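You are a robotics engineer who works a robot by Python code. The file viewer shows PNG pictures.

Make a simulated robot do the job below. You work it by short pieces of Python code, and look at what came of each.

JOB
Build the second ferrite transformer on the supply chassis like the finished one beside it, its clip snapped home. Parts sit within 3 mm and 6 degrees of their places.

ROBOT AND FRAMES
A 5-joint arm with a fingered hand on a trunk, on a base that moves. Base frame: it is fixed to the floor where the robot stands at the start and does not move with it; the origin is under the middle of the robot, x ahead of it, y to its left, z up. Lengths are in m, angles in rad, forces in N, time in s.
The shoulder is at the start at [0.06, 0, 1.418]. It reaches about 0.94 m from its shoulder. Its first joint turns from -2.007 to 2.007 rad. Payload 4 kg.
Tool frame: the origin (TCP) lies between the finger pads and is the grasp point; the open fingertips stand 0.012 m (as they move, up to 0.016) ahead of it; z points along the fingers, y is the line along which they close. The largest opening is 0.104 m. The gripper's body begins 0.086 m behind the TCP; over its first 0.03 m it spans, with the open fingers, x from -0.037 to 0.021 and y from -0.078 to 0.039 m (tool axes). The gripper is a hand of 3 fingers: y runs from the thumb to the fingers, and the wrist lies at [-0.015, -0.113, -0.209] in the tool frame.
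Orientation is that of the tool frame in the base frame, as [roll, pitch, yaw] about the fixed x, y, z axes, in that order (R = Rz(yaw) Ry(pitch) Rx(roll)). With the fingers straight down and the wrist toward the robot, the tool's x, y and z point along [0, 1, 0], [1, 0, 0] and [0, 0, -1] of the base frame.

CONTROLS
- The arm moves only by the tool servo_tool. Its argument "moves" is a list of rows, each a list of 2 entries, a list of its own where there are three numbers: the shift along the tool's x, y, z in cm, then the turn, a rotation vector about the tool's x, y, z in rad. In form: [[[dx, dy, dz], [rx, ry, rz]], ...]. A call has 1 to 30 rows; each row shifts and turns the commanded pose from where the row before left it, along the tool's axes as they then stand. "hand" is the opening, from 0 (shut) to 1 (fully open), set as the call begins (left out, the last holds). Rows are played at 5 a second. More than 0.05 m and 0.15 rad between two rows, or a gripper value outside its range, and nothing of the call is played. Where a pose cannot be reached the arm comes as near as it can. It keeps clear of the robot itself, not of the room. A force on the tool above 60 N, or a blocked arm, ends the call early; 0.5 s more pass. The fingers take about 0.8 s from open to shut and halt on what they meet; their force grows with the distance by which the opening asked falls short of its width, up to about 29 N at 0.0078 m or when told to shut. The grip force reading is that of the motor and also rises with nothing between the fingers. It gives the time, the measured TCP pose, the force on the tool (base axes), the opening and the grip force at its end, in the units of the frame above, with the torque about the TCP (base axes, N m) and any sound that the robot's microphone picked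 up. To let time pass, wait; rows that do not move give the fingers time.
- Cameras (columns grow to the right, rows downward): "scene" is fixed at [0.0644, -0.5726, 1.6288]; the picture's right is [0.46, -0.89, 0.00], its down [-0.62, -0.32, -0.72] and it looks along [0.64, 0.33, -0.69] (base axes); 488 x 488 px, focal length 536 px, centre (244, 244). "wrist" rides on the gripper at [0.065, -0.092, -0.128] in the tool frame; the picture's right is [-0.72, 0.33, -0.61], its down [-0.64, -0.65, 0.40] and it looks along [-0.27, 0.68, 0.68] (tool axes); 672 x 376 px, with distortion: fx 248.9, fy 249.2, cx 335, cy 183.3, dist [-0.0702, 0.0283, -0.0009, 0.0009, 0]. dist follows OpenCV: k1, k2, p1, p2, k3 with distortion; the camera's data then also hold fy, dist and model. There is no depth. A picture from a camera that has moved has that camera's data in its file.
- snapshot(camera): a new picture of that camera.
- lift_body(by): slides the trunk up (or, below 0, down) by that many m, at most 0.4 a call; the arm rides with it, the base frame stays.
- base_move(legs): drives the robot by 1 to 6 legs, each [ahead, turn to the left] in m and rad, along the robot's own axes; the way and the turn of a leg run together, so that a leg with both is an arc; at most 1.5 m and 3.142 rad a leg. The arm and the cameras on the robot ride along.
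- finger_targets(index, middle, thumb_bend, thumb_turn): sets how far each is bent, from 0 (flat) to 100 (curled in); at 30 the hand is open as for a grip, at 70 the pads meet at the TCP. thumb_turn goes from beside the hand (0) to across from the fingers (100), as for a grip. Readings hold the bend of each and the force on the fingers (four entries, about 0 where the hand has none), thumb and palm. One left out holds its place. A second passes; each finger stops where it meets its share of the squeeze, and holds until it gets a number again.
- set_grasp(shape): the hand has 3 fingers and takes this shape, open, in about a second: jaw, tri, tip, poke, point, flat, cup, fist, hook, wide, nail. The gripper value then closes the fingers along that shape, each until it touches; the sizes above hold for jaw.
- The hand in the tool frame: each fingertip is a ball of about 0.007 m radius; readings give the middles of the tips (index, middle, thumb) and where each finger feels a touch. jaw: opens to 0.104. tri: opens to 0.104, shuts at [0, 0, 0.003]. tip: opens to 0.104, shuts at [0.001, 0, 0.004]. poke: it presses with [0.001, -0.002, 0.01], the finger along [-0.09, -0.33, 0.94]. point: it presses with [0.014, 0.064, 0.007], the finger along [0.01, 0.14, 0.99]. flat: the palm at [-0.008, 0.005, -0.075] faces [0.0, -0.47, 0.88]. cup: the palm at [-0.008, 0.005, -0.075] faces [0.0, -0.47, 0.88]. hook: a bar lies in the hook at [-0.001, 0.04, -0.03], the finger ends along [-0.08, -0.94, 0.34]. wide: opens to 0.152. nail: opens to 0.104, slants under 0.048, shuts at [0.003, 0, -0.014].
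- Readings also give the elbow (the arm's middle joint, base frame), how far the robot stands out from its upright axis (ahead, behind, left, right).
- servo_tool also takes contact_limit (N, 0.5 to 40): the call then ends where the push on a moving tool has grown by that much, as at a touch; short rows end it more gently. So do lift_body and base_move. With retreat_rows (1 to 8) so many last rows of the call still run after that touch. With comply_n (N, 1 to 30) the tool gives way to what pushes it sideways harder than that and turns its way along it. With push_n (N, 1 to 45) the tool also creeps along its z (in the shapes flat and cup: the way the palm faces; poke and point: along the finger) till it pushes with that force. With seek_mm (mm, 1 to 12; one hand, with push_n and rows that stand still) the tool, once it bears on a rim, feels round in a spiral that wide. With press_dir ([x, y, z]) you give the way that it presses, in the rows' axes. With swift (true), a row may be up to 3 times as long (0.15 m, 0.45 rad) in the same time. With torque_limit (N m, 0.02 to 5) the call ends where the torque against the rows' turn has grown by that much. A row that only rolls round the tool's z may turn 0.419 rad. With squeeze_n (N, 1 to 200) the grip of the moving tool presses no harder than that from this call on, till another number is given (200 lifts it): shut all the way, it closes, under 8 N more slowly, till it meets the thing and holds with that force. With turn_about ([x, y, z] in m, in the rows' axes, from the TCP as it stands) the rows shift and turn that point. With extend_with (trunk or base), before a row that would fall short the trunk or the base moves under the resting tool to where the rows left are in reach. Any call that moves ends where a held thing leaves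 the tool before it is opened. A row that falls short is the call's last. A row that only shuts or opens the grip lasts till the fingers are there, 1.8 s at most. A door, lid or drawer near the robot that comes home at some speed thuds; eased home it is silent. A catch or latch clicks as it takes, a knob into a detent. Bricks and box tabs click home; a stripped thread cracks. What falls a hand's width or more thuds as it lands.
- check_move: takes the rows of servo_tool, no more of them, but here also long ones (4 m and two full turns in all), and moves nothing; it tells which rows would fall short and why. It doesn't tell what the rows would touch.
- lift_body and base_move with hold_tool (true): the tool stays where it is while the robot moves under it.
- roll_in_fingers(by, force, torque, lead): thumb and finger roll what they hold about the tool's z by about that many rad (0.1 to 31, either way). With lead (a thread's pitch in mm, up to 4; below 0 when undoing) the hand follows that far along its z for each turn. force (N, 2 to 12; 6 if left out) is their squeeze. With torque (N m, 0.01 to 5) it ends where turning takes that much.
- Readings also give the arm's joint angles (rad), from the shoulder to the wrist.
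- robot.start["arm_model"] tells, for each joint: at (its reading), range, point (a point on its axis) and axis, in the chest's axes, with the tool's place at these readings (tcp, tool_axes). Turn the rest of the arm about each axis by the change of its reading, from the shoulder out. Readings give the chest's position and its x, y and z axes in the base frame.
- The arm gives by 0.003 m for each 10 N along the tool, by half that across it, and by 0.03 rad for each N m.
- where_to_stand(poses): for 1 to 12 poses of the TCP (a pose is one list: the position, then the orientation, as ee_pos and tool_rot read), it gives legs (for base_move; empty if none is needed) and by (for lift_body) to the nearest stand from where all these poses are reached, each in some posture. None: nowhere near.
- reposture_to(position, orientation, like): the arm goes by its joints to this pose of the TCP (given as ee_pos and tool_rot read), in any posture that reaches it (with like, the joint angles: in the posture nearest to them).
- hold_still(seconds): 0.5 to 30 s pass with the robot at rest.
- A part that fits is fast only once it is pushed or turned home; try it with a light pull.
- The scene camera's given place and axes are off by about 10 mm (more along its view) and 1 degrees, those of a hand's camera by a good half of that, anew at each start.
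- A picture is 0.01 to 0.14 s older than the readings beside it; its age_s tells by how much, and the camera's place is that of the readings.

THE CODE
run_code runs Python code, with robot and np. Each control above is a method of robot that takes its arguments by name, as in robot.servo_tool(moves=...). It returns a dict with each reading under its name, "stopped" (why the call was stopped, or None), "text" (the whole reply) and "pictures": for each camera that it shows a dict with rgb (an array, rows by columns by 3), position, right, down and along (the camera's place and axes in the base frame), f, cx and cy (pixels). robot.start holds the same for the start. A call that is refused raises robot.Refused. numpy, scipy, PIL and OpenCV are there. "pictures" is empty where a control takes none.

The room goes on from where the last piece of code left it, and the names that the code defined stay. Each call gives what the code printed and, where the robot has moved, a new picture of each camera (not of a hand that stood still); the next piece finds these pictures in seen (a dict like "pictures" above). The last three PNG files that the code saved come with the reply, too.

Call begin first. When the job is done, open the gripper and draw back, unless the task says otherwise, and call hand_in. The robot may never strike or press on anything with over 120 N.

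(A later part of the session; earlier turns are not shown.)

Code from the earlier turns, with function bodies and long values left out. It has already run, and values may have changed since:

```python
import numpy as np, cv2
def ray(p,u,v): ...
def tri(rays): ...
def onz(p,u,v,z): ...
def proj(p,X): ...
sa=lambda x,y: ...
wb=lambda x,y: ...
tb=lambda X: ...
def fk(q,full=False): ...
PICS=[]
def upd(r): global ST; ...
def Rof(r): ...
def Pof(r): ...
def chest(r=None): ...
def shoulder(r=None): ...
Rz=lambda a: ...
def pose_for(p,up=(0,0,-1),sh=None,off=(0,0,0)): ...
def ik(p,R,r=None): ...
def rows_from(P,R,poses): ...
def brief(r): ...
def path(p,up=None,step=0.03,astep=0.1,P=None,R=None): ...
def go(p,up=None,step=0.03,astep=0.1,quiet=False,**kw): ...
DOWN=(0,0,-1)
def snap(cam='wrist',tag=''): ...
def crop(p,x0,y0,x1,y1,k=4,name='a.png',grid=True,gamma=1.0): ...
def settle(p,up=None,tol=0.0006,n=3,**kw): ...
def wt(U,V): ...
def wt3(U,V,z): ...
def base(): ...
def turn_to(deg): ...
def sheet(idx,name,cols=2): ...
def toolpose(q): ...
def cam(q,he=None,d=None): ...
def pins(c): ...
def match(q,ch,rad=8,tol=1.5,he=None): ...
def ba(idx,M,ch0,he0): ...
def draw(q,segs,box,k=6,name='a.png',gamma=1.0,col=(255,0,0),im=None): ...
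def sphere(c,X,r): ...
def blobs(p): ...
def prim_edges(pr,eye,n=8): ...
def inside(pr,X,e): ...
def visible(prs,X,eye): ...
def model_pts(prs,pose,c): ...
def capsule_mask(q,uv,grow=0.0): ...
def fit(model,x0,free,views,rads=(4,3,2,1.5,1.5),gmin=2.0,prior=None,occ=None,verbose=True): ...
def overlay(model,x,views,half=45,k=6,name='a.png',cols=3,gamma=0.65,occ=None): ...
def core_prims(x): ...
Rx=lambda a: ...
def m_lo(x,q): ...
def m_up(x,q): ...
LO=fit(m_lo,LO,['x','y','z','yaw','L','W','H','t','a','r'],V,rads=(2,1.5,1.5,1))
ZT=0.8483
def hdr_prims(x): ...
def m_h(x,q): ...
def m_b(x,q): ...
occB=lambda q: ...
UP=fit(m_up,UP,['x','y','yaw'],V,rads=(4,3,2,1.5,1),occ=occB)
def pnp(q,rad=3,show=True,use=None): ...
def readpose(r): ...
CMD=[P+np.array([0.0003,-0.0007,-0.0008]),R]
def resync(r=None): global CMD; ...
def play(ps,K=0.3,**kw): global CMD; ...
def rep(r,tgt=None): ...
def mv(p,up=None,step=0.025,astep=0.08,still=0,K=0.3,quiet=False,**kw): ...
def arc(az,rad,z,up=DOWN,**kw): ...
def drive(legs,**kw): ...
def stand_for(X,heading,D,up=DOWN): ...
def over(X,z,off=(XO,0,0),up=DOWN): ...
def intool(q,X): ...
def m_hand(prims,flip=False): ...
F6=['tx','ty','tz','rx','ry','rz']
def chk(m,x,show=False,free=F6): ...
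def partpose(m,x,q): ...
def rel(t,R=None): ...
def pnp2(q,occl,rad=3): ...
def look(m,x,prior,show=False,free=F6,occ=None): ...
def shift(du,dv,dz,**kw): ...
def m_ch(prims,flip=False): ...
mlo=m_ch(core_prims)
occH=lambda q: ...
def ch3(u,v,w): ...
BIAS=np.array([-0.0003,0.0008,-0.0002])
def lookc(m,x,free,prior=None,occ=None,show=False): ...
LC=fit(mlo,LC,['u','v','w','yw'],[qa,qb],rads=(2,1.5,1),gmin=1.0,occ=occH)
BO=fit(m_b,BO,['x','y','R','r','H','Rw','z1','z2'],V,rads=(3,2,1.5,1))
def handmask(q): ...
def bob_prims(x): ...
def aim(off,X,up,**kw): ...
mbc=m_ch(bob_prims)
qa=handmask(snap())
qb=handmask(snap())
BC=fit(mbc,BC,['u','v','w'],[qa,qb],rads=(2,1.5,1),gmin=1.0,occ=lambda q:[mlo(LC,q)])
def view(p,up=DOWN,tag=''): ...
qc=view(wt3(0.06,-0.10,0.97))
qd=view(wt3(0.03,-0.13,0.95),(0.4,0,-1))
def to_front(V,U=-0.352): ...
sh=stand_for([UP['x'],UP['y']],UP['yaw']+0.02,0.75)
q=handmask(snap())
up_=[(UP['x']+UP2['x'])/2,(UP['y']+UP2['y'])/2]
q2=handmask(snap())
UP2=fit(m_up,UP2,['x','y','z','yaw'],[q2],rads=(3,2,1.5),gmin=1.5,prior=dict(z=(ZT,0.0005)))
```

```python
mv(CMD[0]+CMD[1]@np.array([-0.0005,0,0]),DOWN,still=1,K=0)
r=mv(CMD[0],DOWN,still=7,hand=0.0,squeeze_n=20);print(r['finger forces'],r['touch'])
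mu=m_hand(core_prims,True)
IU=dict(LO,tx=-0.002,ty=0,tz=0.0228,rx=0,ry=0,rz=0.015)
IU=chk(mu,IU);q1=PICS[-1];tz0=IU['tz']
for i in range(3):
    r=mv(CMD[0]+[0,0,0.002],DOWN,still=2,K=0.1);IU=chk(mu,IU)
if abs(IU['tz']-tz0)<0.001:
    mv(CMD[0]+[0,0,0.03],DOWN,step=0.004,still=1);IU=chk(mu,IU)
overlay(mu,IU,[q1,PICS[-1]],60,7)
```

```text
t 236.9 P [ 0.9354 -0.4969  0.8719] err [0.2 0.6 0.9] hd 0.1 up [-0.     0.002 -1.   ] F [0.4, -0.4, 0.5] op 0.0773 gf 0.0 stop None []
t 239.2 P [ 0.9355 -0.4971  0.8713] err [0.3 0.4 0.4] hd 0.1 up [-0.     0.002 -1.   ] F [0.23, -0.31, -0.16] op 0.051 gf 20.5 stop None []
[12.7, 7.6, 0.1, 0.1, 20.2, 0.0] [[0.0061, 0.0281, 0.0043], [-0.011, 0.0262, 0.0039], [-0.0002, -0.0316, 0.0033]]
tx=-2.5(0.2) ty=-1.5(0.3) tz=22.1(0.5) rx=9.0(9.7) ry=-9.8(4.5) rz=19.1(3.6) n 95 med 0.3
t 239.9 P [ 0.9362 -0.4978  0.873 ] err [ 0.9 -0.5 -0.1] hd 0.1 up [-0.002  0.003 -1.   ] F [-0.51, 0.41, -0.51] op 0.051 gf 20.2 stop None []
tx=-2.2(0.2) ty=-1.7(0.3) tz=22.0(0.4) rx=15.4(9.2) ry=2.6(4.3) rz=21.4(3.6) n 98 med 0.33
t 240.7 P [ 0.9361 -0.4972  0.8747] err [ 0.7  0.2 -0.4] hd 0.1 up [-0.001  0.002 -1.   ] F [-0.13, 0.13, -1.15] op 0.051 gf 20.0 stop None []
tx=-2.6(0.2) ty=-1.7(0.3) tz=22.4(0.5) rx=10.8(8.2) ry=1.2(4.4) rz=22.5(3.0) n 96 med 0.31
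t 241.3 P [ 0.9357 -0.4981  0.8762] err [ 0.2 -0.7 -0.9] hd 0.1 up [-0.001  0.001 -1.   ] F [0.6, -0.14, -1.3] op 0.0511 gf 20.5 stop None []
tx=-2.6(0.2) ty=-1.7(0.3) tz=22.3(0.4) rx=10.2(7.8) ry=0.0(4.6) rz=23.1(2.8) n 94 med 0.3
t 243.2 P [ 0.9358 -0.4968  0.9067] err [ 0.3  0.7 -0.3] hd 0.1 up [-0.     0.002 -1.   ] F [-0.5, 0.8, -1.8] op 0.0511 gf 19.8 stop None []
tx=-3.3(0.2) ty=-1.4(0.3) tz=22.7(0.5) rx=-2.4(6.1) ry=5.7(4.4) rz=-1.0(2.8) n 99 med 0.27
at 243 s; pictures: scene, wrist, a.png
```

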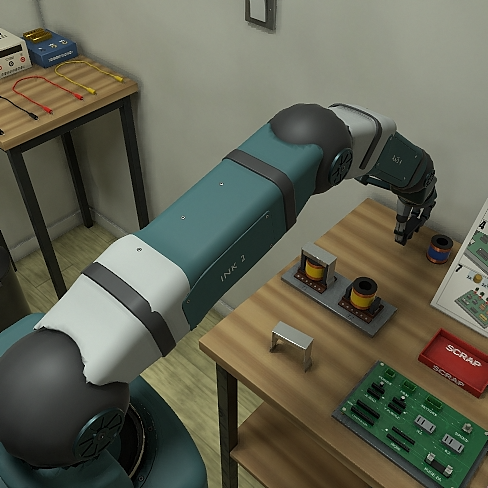

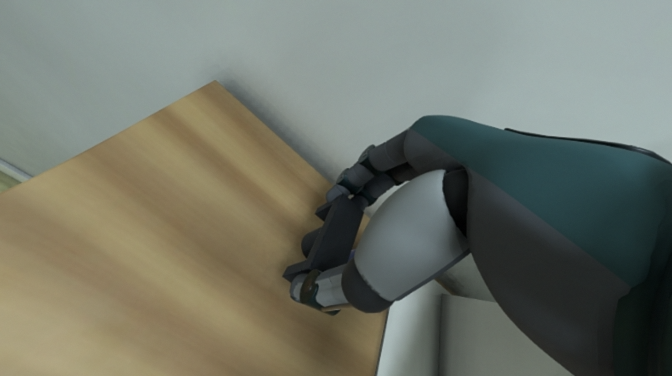

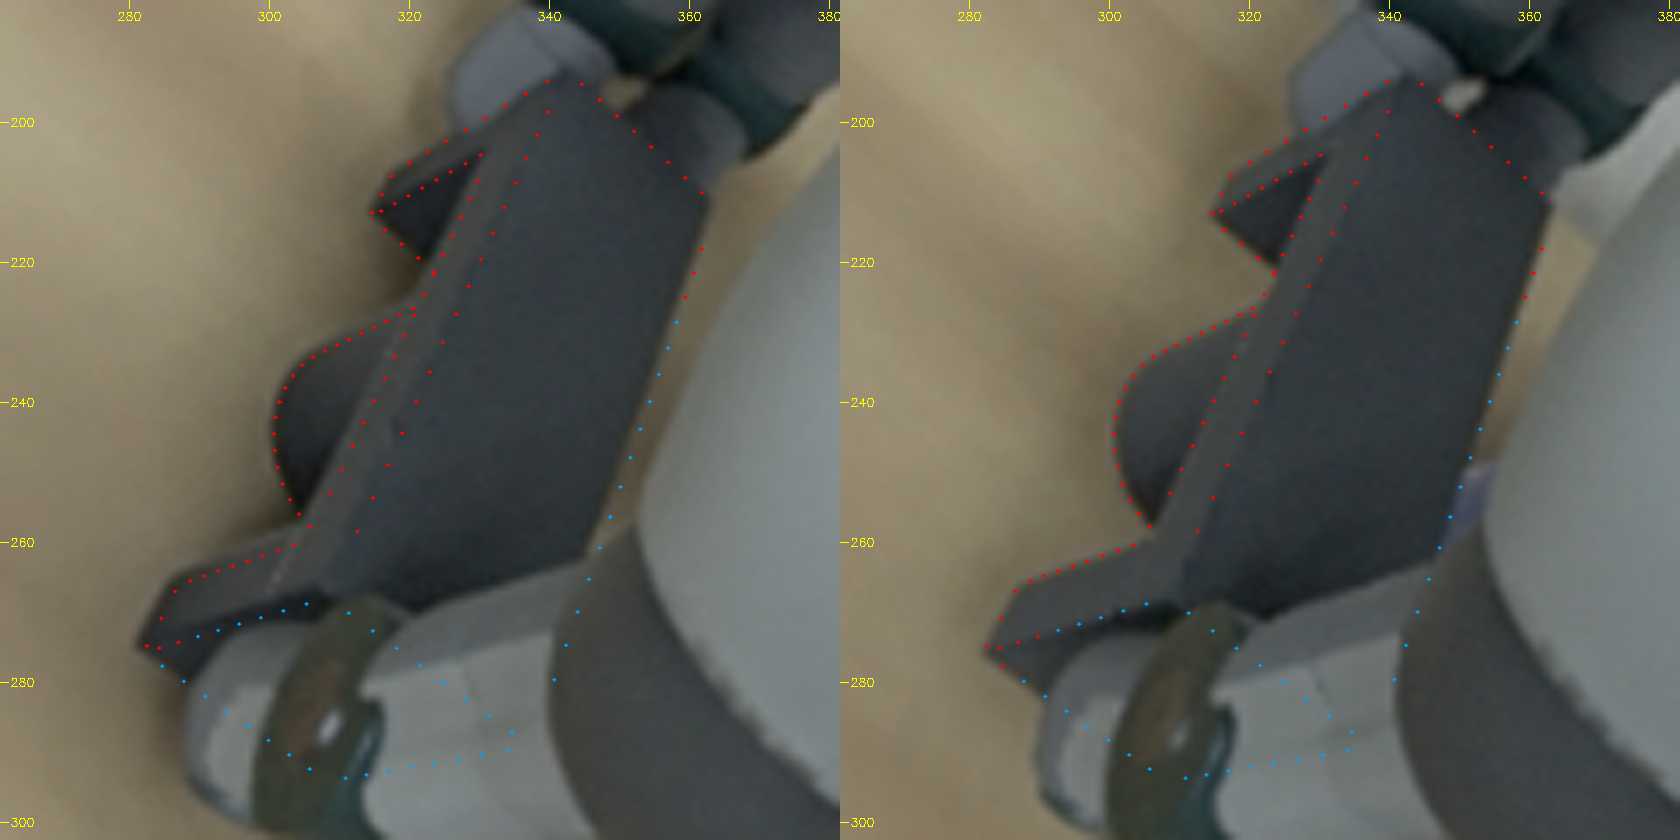

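```python
mv(CMD[0]+[0,0,0.10],DOWN,step=0.01);arc(0,0.42,1.03);IU=chk(mu,IU)
def to_gap(Ush):
    drive([[-0.47-base()[0][0],0]])
    turn_to(45);arc(-45,0.42,1.03);turn_to(90);arc(-90,0.42,1.03)
    drive([[0.398-base()[0][1],0]])
    turn_to(0)
    for i in range(2):
        if abs(base()[1])>0.6: turn_to(0)
    assert abs(base()[0][1]-0.398)<0.02
    drive([[Ush-tb(shoulder())[0],0]]);print(tb(shoulder()))
if abs(IU['tz']-0.0225)<0.0015:
    to_gap(0.230);IU=chk(mu,IU,True)
```

```text
t 245.8 P [ 0.9353 -0.4964  1.0069] err [-0.3  0.9  0. ] hd 0.1 up [-0.     0.003 -1.   ] F [0.1, 1.3, -1.6] op 0.0505 gf 19.2 stop None []
t 249.1 P [ 0.6123 -0.4314  1.03  ] err [-0.2  0.6 -0. ] hd -2.4 up [ 0.003  0.002 -1.   ] F [0.4, -1.0, -1.2] op 0.0509 gf 19.7 stop None []
tx=-2.7(0.1) ty=-1.1(0.3) tz=23.0(0.3) rx=0.6(5.5) ry=11.7(4.5) rz=10.9(2.4) n 92 med 0.24
base [-0.4721 -0.163 ] -0.25 stop None op 0.0509 gf 20.0
base [-0.466  -0.1668] 45.07 stop None op 0.0507 gf 20.2
t 256.5 P [ 0.4899 -0.3556  1.029 ] err [-0.7 -0.3 -1. ] hd -2.3 up [ 0.     0.004 -1.   ] F [-0.9, 0.2, -1.2] op 0.0507 gf 20.0 stop None []
base [-0.4711 -0.1639] 89.76 stop None op 0.0505 gf 20.3
t 262.3 P [ 0.4538 -0.3282  1.0301] err [-0.1  1.9  0.1] hd -2.5 up [ 0.002  0.003 -1.   ] F [-0.3, -0.3, -1.6] op 0.0502 gf 19.7 stop None []
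base [-0.4725  0.3882] 90.16 stop None op 0.0502 gf 19.9
base [-0.473   0.3898] -0.08 stop None op 0.0497 gf 19.7
base [0.1722 0.3905] -0.2 stop None op 0.0497 gf 20.1
[0.2314 0.3868]
tx=-2.8(0.1) ty=-0.8(0.3) tz=22.5(0.3) rx=-2.0(5.8) ry=-7.2(3.5) rz=7.9(2.3) n 97 med 0.22
at 273 s; pictures: scene, wrist, a.png
```

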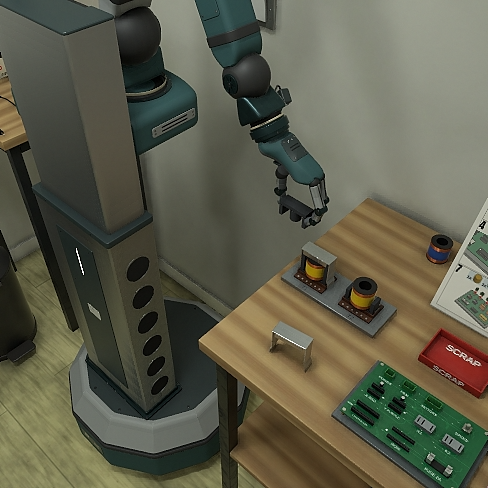

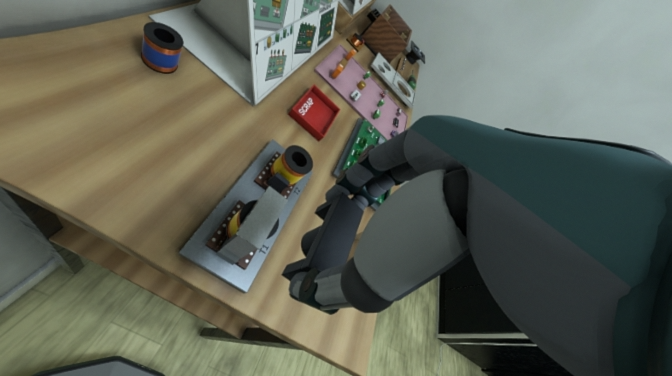

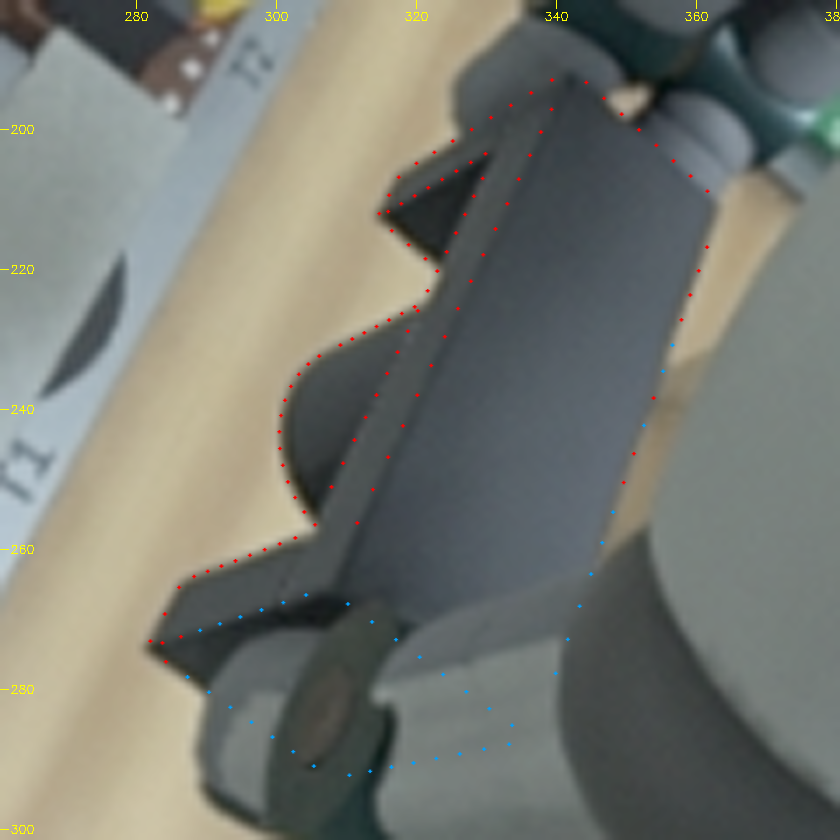

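```python
PU=dict(tz=(0.0226,0.0002),rx=(0.0,0.004),ry=(0.0,0.008))
BC.update(u=-0.0006,v=0.0002,w=0.008)
def lookU(show=False):
    global IU,BC2
    q=handmask(snap());pnp2(q,[mu(IU,q),mlo(LC,q),mbc(BC,q)]);IU=fit(mu,IU,F6,[q],rads=(2,1.5,1),gmin=1.0,prior=PU,occ=lambda q:[mbc(BC,q)])
    t,R=partpose(mu,IU,q);d,s_=rel(t+R@[0,0,IU['H']],R);print('   ',s_)
    if show: overlay(mu,IU,[q],75,6)
    return d
off=(IU['tx'],IU['ty'],0)
mv(over(ch3(-0.0006,0.0001,0)-BIAS,0.985,off=off),DOWN,step=0.012,still=1)
d=lookU();qa=PICS[-1]
BC2=fit(mbc,BC,['u','v'],[qa],rads=(2,1.5,1),gmin=1.0,occ=lambda q:[mlo(LC,q),mu(IU,q)])
shift(-0.0006-d[0],0.0001-d[1],0.058-d[2],step=0.005,contact_limit=3,still=2)
d=lookU(True)
overlay(mbc,BC2,[qa,PICS[-1]],65,6,'b.png')
```

```text
t 276.5 P [ 0.7329 -0.4748  0.9863] err [-0.2 -0.2  1.3] hd -89.5 up [ 0.004  0.001 -1.   ] F [-0.9, 1.1, -1.0] op 0.0502 gf 20.2 stop None []
  pnp n 6 d [-0.2  1.3  0.3  0.3  0.1  0.1] res 0.08
tx=-3.7(0.1) ty=-0.6(0.2) tz=22.6(0.2) rx=-0.6(3.6) ry=-18.1(3.8) rz=3.6(3.2) n 95 med 0.27
    uvz [-1.6 -0.1 97.9] yaw 0.3 tilt [0.8 0.1]
u=-0.7(0.1) v=0.3(0.1) n 101 med 0.34
t 278.7 P [ 0.7334 -0.4753  0.9453] err [-0.7 -0.6 -0.2] hd -89.1 up [ 0.001  0.    -1.   ] F [0.02, -0.21, -1.08] op 0.0502 gf 19.3 stop None []
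  pnp n 6 d [-0.5  1.1 -0.   0.3  0.1  0.3] res 0.07
tx=-2.9(0.1) ty=-0.6(0.2) tz=22.6(0.2) rx=1.8(4.0) ry=-5.8(4.3) rz=19.3(3.0) n 97 med 0.44
    uvz [-0.2 -0.4 56.7] yaw -0.2 tilt [ 0.3 -0.1]
at 279 s; pictures: scene, wrist, a.png, b.png
```

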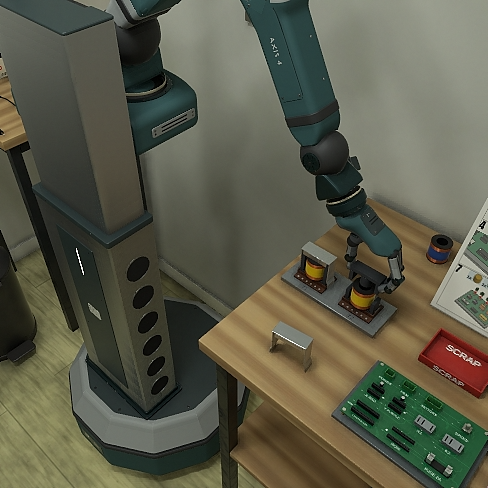

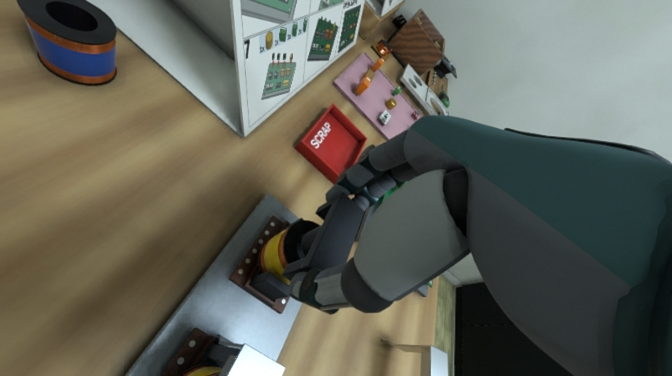

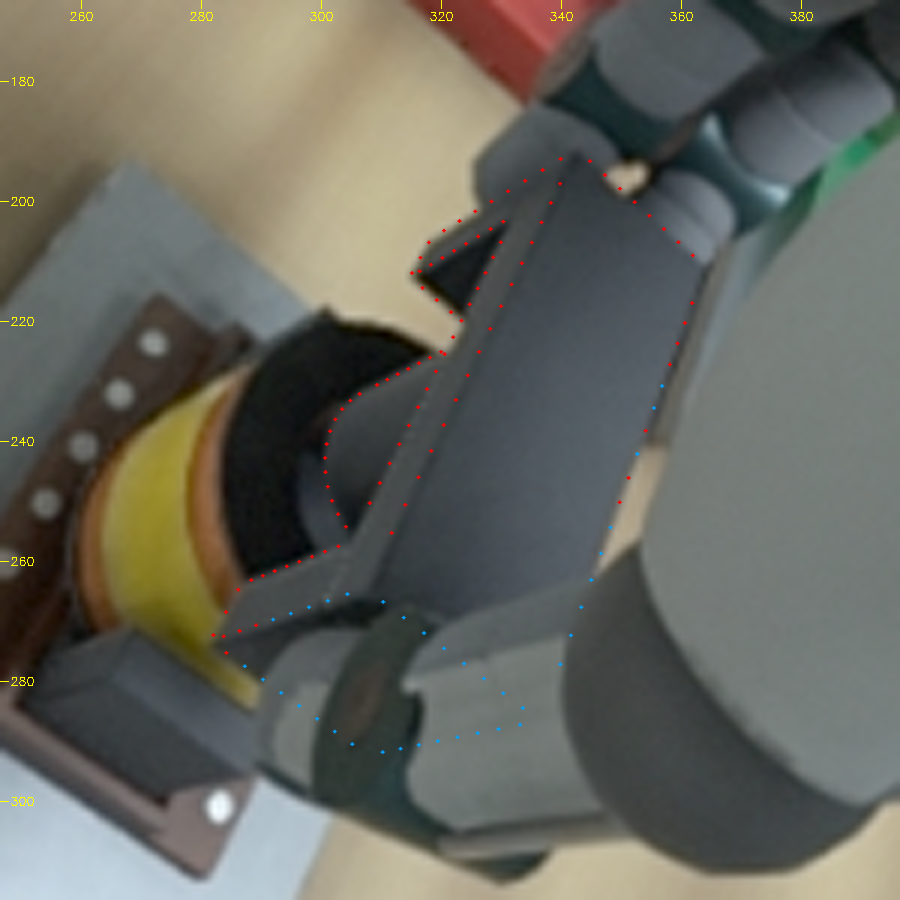

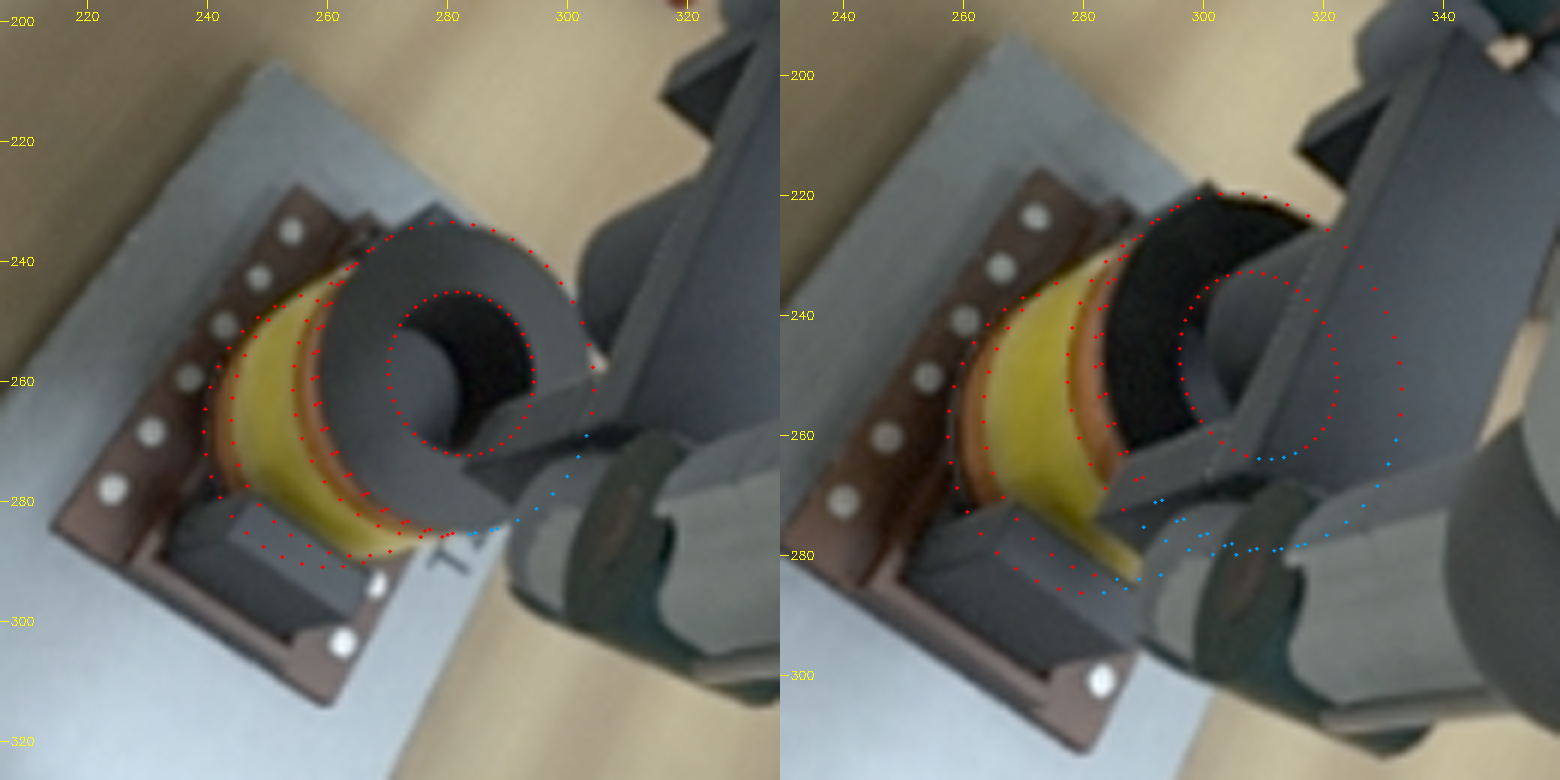

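```python
TG=np.array([-0.0006,0.0002])
r=shift(*(0.8*(TG-d[:2])),-0.003,step=0.0015,contact_limit=3,still=2);d=lookU()
for i in range(4):
    e=TG-d[:2];e=0.6*e if np.linalg.norm(e)>0.0003 else e*0
    r=shift(*e,-0.0022,step=0.0011,contact_limit=3,still=2);d=lookU()
    if r['stopped'] or r.get('mean force',r['force'])[2]>0.3: break
overlay(mu,IU,[PICS[-1]],75,6)
```

```text
t 279.9 P [ 0.7314 -0.474   0.9422] err [-2.5  0.2 -0.3] hd -89.1 up [-0.    -0.001 -1.   ] F [-0.3, -0.08, -1.12] op 0.0502 gf 20.0 stop None []
  pnp n 6 d [ 0.9  0.8  0.2  0.1 -0.1  0.1] res 0.08
tx=-3.0(0.1) ty=-0.6(0.2) tz=22.6(0.2) rx=1.7(3.9) ry=-11.0(4.3) rz=18.7(2.6) n 98 med 0.42
    uvz [-1.   0.1 53.9] yaw -0.2 tilt [ 0.6 -0.1]
t 281.1 P [ 0.7323 -0.4737  0.9407] err [-1.8  0.5  0.4] hd -89.1 up [ 0.001 -0.    -1.   ] F [0.18, -0.04, -1.12] op 0.0502 gf 19.8 stop None []
  pnp n 6 d [ 0.6  0.7  0.1  0.2 -0.1  0.2] res 0.12
tx=-3.0(0.1) ty=-0.6(0.2) tz=22.6(0.2) rx=1.4(3.8) ry=-7.7(5.0) rz=15.6(3.1) n 101 med 0.47
    uvz [ 0.1  0.8 52.2] yaw 0.0 tilt [ 0.4 -0.1]
t 282.3 P [ 0.7328 -0.4741  0.9388] err [-0.7  0.4  0.7] hd -89.1 up [ 0.001  0.    -1.   ] F [-0.12, -0.19, -1.68] op 0.0502 gf 19.4 stop None []
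  pnp n 6 d [ 0.2  1.   0.3  0.1 -0.2 -0. ] res 0.12
tx=-3.2(0.2) ty=-0.4(0.2) tz=22.6(0.2) rx=1.8(4.2) ry=-14.1(5.4) rz=15.2(2.8) n 88 med 0.37
    uvz [-0.3  0.4 50.2] yaw 0.1 tilt [ 0.8 -0.1]
t 283.5 P [ 0.7328 -0.4736  0.9366] err [-0.6  0.9  0.7] hd -89.1 up [-0.    -0.001 -1.   ] F [0.26, -0.22, -1.19] op 0.0502 gf 20.2 stop None []
  pnp n 7 d [-0.1  0.7  0.1 -0.  -0.1 -0.2] res 0.12
tx=-3.3(0.2) ty=-0.4(0.2) tz=22.6(0.2) rx=2.4(5.2) ry=-15.6(5.6) rz=12.8(2.8) n 86 med 0.43
    uvz [-0.7  0.1 48. ] yaw 0.2 tilt [ 0.9 -0.2]
t 284.5 P [ 0.732  -0.4746  0.9336] err [-1.4 -0.1 -0.1] hd -89.1 up [-0.    -0.001 -1.   ] F [-0.26, -0.03, -1.4] op 0.0502 gf 20.2 stop None []
  pnp n 7 d [-0.   0.9  0.1 -0.1 -0.2 -0.4] res 0.1
tx=-3.3(0.2) ty=-0.6(0.2) tz=22.6(0.2) rx=3.9(9.0) ry=-15.2(6.0) rz=14.7(2.9) n 83 med 0.44
    uvz [-0.7 -0.2 45.3] yaw 0.1 tilt [ 0.9 -0.3]
at 285 s; pictures: scene, wrist, a.png
```

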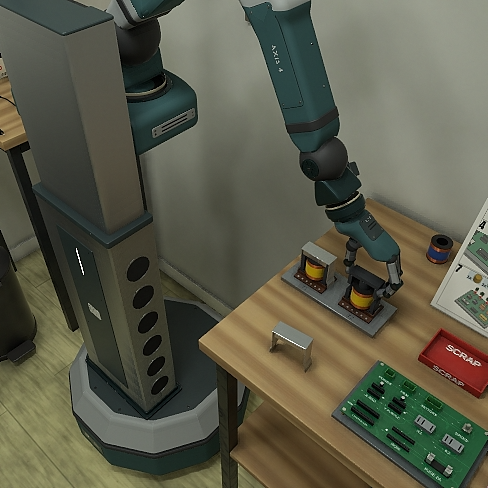

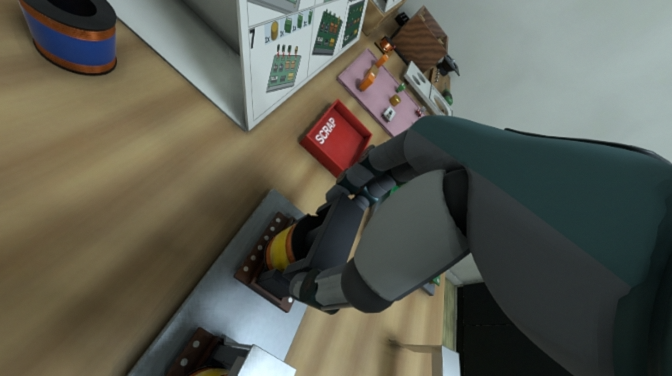

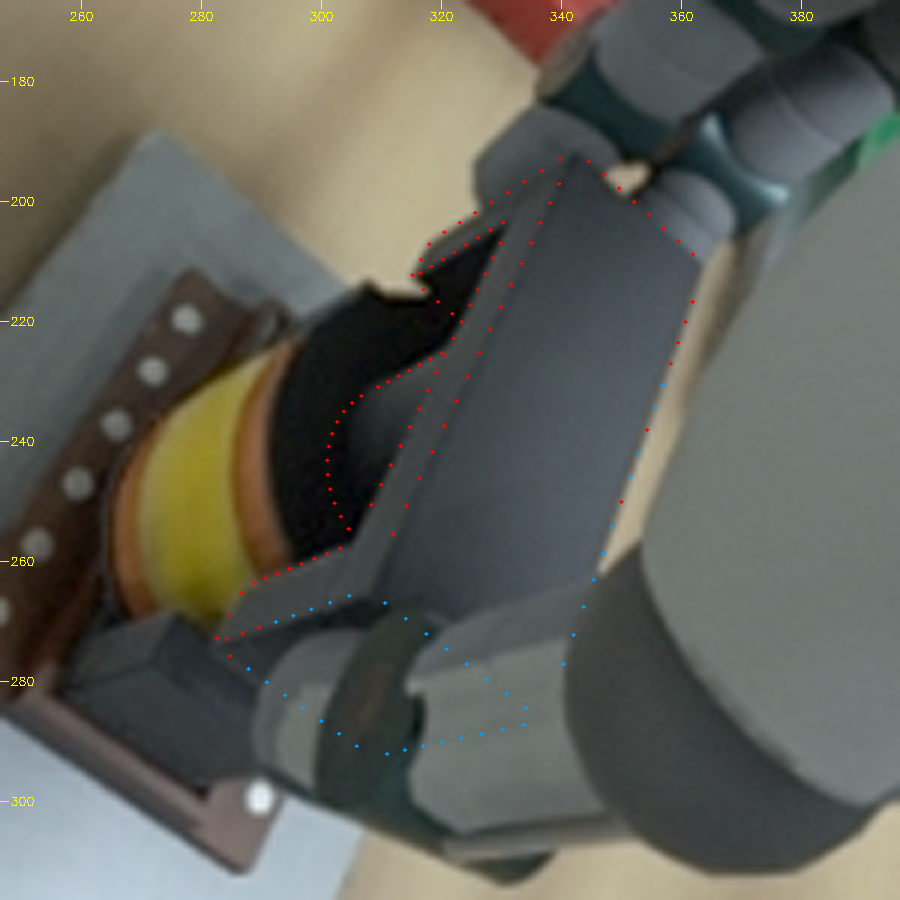

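```python
TG=np.array([-0.0005,-0.0001])
for i in range(6):
    e=TG-d[:2];e=0.4*e if np.linalg.norm(e)>0.0004 else e*0
    r=shift(*e,-min(0.004,max(0.002,d[2]-0.030)),step=0.002,contact_limit=3,still=2);d=lookU()
    if r['stopped'] or r.get('mean force',r['force'])[2]>0.0: break
overlay(mu,IU,[PICS[-1]],75,6)
ps=robot.snapshot(camera='scene')['pictures']['scene'];crop(ps,290,220,410,340,8,'b.png');
```

```text
t 285.7 P [ 0.7318 -0.4738  0.9303] err [-1.6  0.7  0.6] hd -89.1 up [ 0.     0.001 -1.   ] F [0.04, 0.01, -1.43] op 0.0502 gf 19.4 stop None []
  pnp n 6 d [ 0.3  0.8  0.2  0.1 -0.   0.3] res 0.1
tx=-3.3(0.2) ty=-0.7(0.3) tz=22.5(0.3) rx=10.5(8.9) ry=-18.3(6.4) rz=15.3(2.9) n 76 med 0.43
    uvz [-1.4  0.4 41.6] yaw 0.0 tilt [ 1.1 -0.6]
t 286.9 P [ 0.7317 -0.4749  0.926 ] err [-1.9 -0.1  0.3] hd -89.1 up [-0.     0.001 -1.   ] F [0.06, -0.02, -1.59] op 0.0502 gf 20.2 stop None []
  pnp n 6 d [ 0.3  0.9 -0.3  0.1 -0.   0.3] res 0.09
tx=-3.3(0.2) ty=-0.7(0.3) tz=22.5(0.2) rx=3.5(8.2) ry=-14.8(7.2) rz=14.8(3.3) n 69 med 0.44
    uvz [-1.2 -0.5 37. ] yaw 0.1 tilt [ 0.9 -0.2]
t 288.1 P [ 0.7323 -0.475   0.9232] err [-1.7 -0.3  1.4] hd -89.1 up [ 0.001  0.001 -1.   ] F [-0.4, -0.22, -1.34] op 0.0502 gf 20.2 stop None []
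  pnp n 6 d [ 0.4  1.  -0.6  0.1 -0.   0.1] res 0.08
tx=-3.0(0.3) ty=-1.0(0.4) tz=22.4(0.4) rx=-0.9(4.1) ry=-5.0(6.8) rz=2.1(3.0) n 70 med 0.49
    uvz [-0.3  0.2 34. ] yaw 0.8 tilt [0.2 0.1]
t 289.3 P [ 0.7319 -0.475   0.9187] err [-2.1 -0.3  1. ] hd -89.1 up [-0.     0.001 -1.   ] F [0.14, -0.41, -0.32] op 0.0502 gf 20.2 stop None []
  pnp n 6 d [-0.2  1.4 -0.1  0.1  0.   0.2] res 0.07
tx=-3.0(0.2) ty=-0.7(0.3) tz=22.5(0.3) rx=-1.1(4.1) ry=-1.5(5.7) rz=-1.7(2.9) n 70 med 0.48
    uvz [-0.9  0.3 30.3] yaw 1.0 tilt [0.1 0.1]
t 290.4 P [ 0.7319 -0.4747  0.9181] err [-2.2  0.2  2.4] hd -89.1 up [ 0.  0. -1.] F [-0.5, 0.4, 1.2] op 0.0502 gf 19.8 stop stopped in row 3: the force on the tool changed by as much as was asked; the commanded pose now lies on the row's line, as far along as the tool got []
  pnp n 6 d [-0.3  1.1  0.1  0.1  0.   0.2] res 0.07
tx=-2.9(0.2) ty=-0.6(0.2) tz=22.6(0.2) rx=1.0(4.2) ry=-3.9(6.8) rz=6.0(3.4) n 66 med 0.5
    uvz [-0.9  0.  30. ] yaw 0.6 tilt [ 0.2 -0. ]
at 290 s; pictures: scene, wrist, a.png, b.png
```

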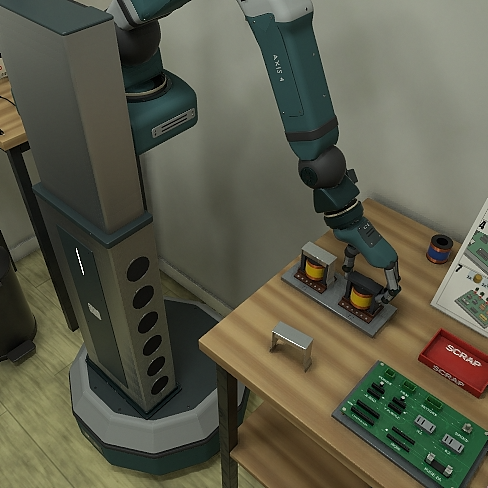

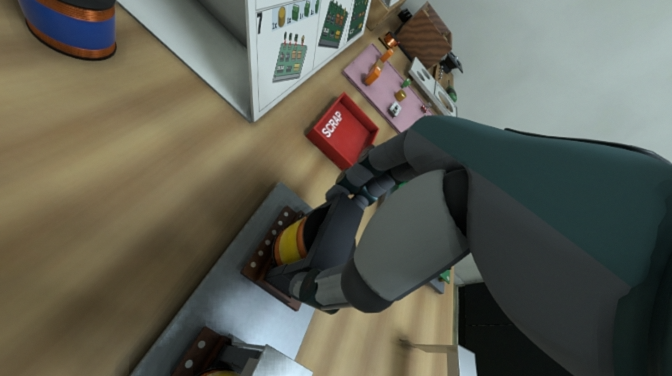

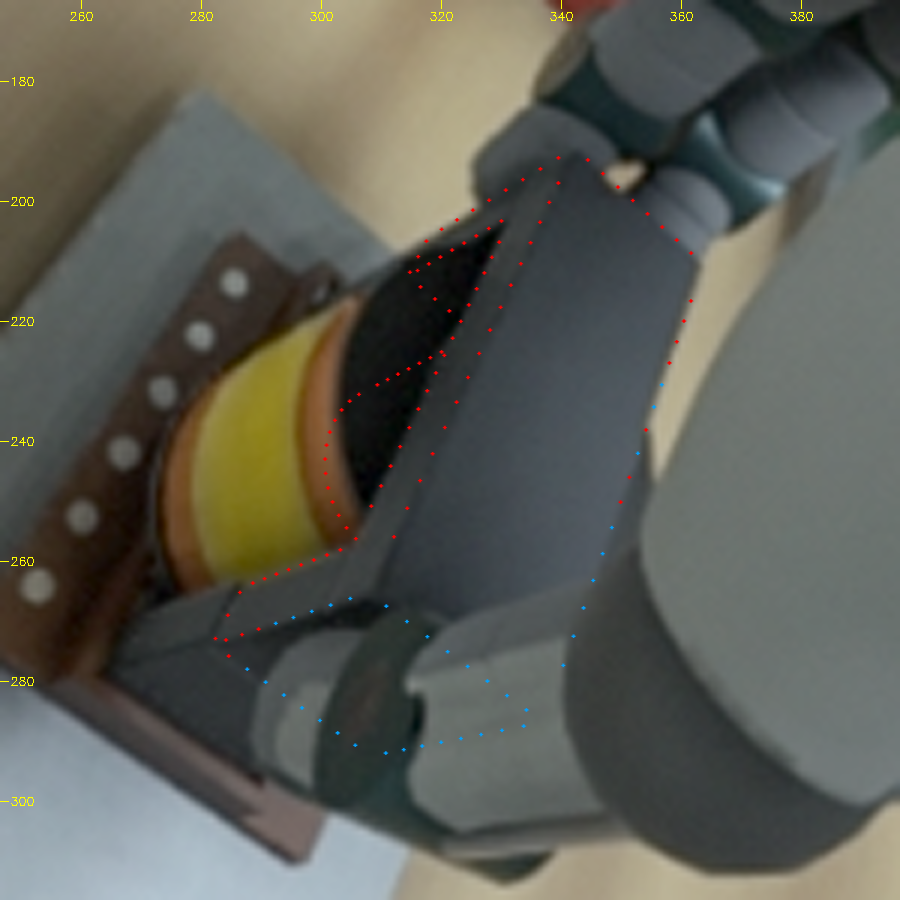

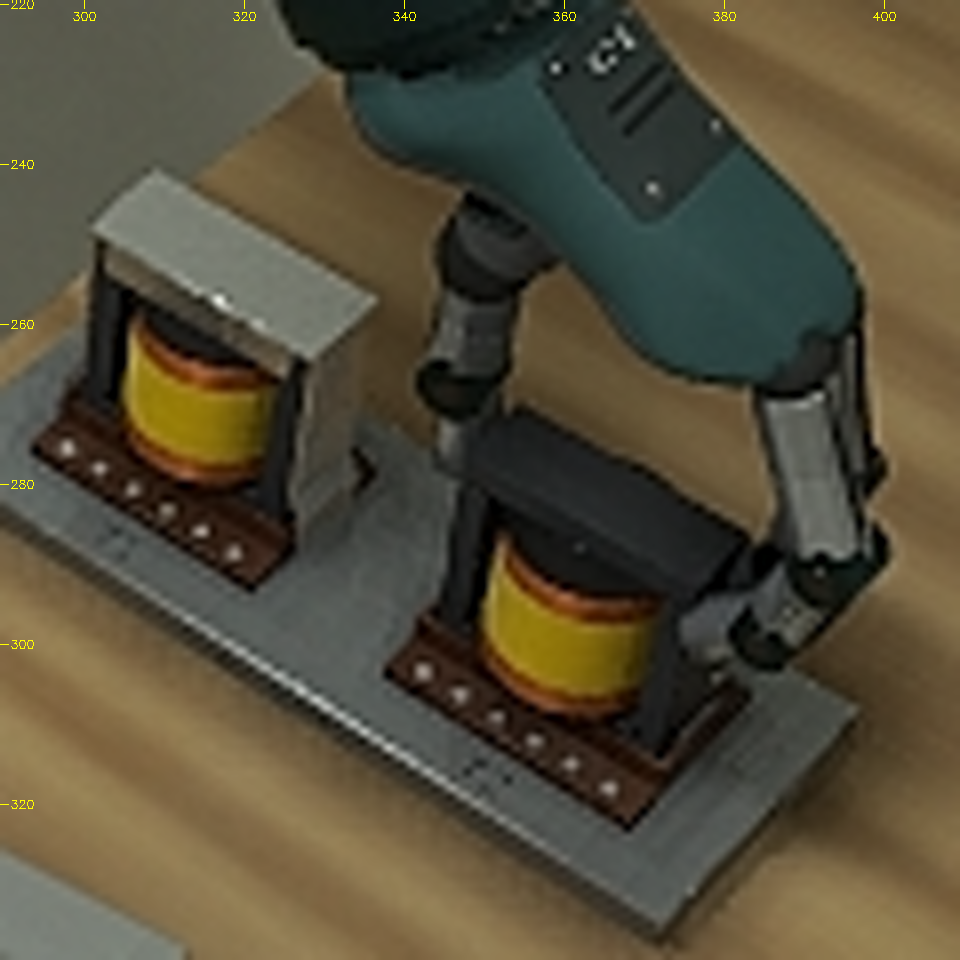

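```python
r=shift(0.0004,0,0,still=4,hand=0.68)
r=shift(0,0,0.04,step=0.008,contact_limit=4,still=1)
muc=m_ch(core_prims,True);UC=dict(LO,u=-0.0007,v=0,w=0.030,yw=0.005,ru=0,rv=0)
stack=lambda q:[mlo(LC,q),mbc(BC,q),muc(UC,q)]
qa=handmask(snap());pnp2(qa,stack(qa))
qb=view(ch3(-0.03,0.03,0.125));pnp2(qb,stack(qb))
UC=fit(muc,UC,['u','v','w','yw'],[qa,qb],rads=(2,1.5,1),gmin=1.0,occ=lambda q:[mbc(BC,q)])
overlay(muc,UC,[qa,qb],65,6)
qc=view(ch3(-0.02,0.15,0.11));qd=view(ch3(0.0,0.15,0.11),(0,0.45,-1))
crop(qc,170,130,370,340,5,'b.png',gamma=0.8);crop(qd,170,150,370,370,5,'c.png',gamma=0.8);
```

```text
t 291.5 P [ 0.732  -0.4745  0.9179] err [-0.3  0.3 -0.2] hd -89.1 up [-0.    -0.001 -1.   ] F [-0.14, 0.07, 0.17] op 0.0719 gf 0.1 stop None []
t 293.6 P [ 0.7311 -0.4746  0.9585] err [-1.2  0.2  0.4] hd -89.1 up [-0.     0.001 -1.   ] F [0.4, -0.7, 0.7] op 0.0711 gf 0.0 stop None []
  pnp n 6 d [ 1.2  1.4 -0.1  0.2 -0.1  0.2] res 0.12
t 294.7 P [ 0.7083 -0.4352  0.9913] err [-0.9  0.9  0.3] hd -92.5 up [-0.     0.003 -1.   ] F [0.03, -0.05, 0.12] op 0.0711 gf 0.1 stop None []
  pic 102
  pnp n 5 d [ 1.   0.5  0.7  0.  -0.1  0. ] res 0.09
u=-0.2(0.1) v=1.0(0.3) w=31.2(0.3) yw=5.7(2.1) n 174 med 0.51
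t 296.3 P [ 0.7482 -0.3221  0.9765] err [-0.6  0.3  0.5] hd -91.8 up [-0.002  0.002 -1.   ] F [0.22, 0.32, 0.02] op 0.0711 gf 0.2 stop None []
  pic 103
t 297.5 P [ 0.7571 -0.3276  0.9762] err [-11.1  -0.2   0.2] hd -90.5 up [ 0.     0.181 -0.983] F [-0.2, 0.7, -0.6] op 0.0711 gf 0.0 stop None []
  pic 104
at 298 s; pictures: scene, wrist, a.png, b.png, c.png
```

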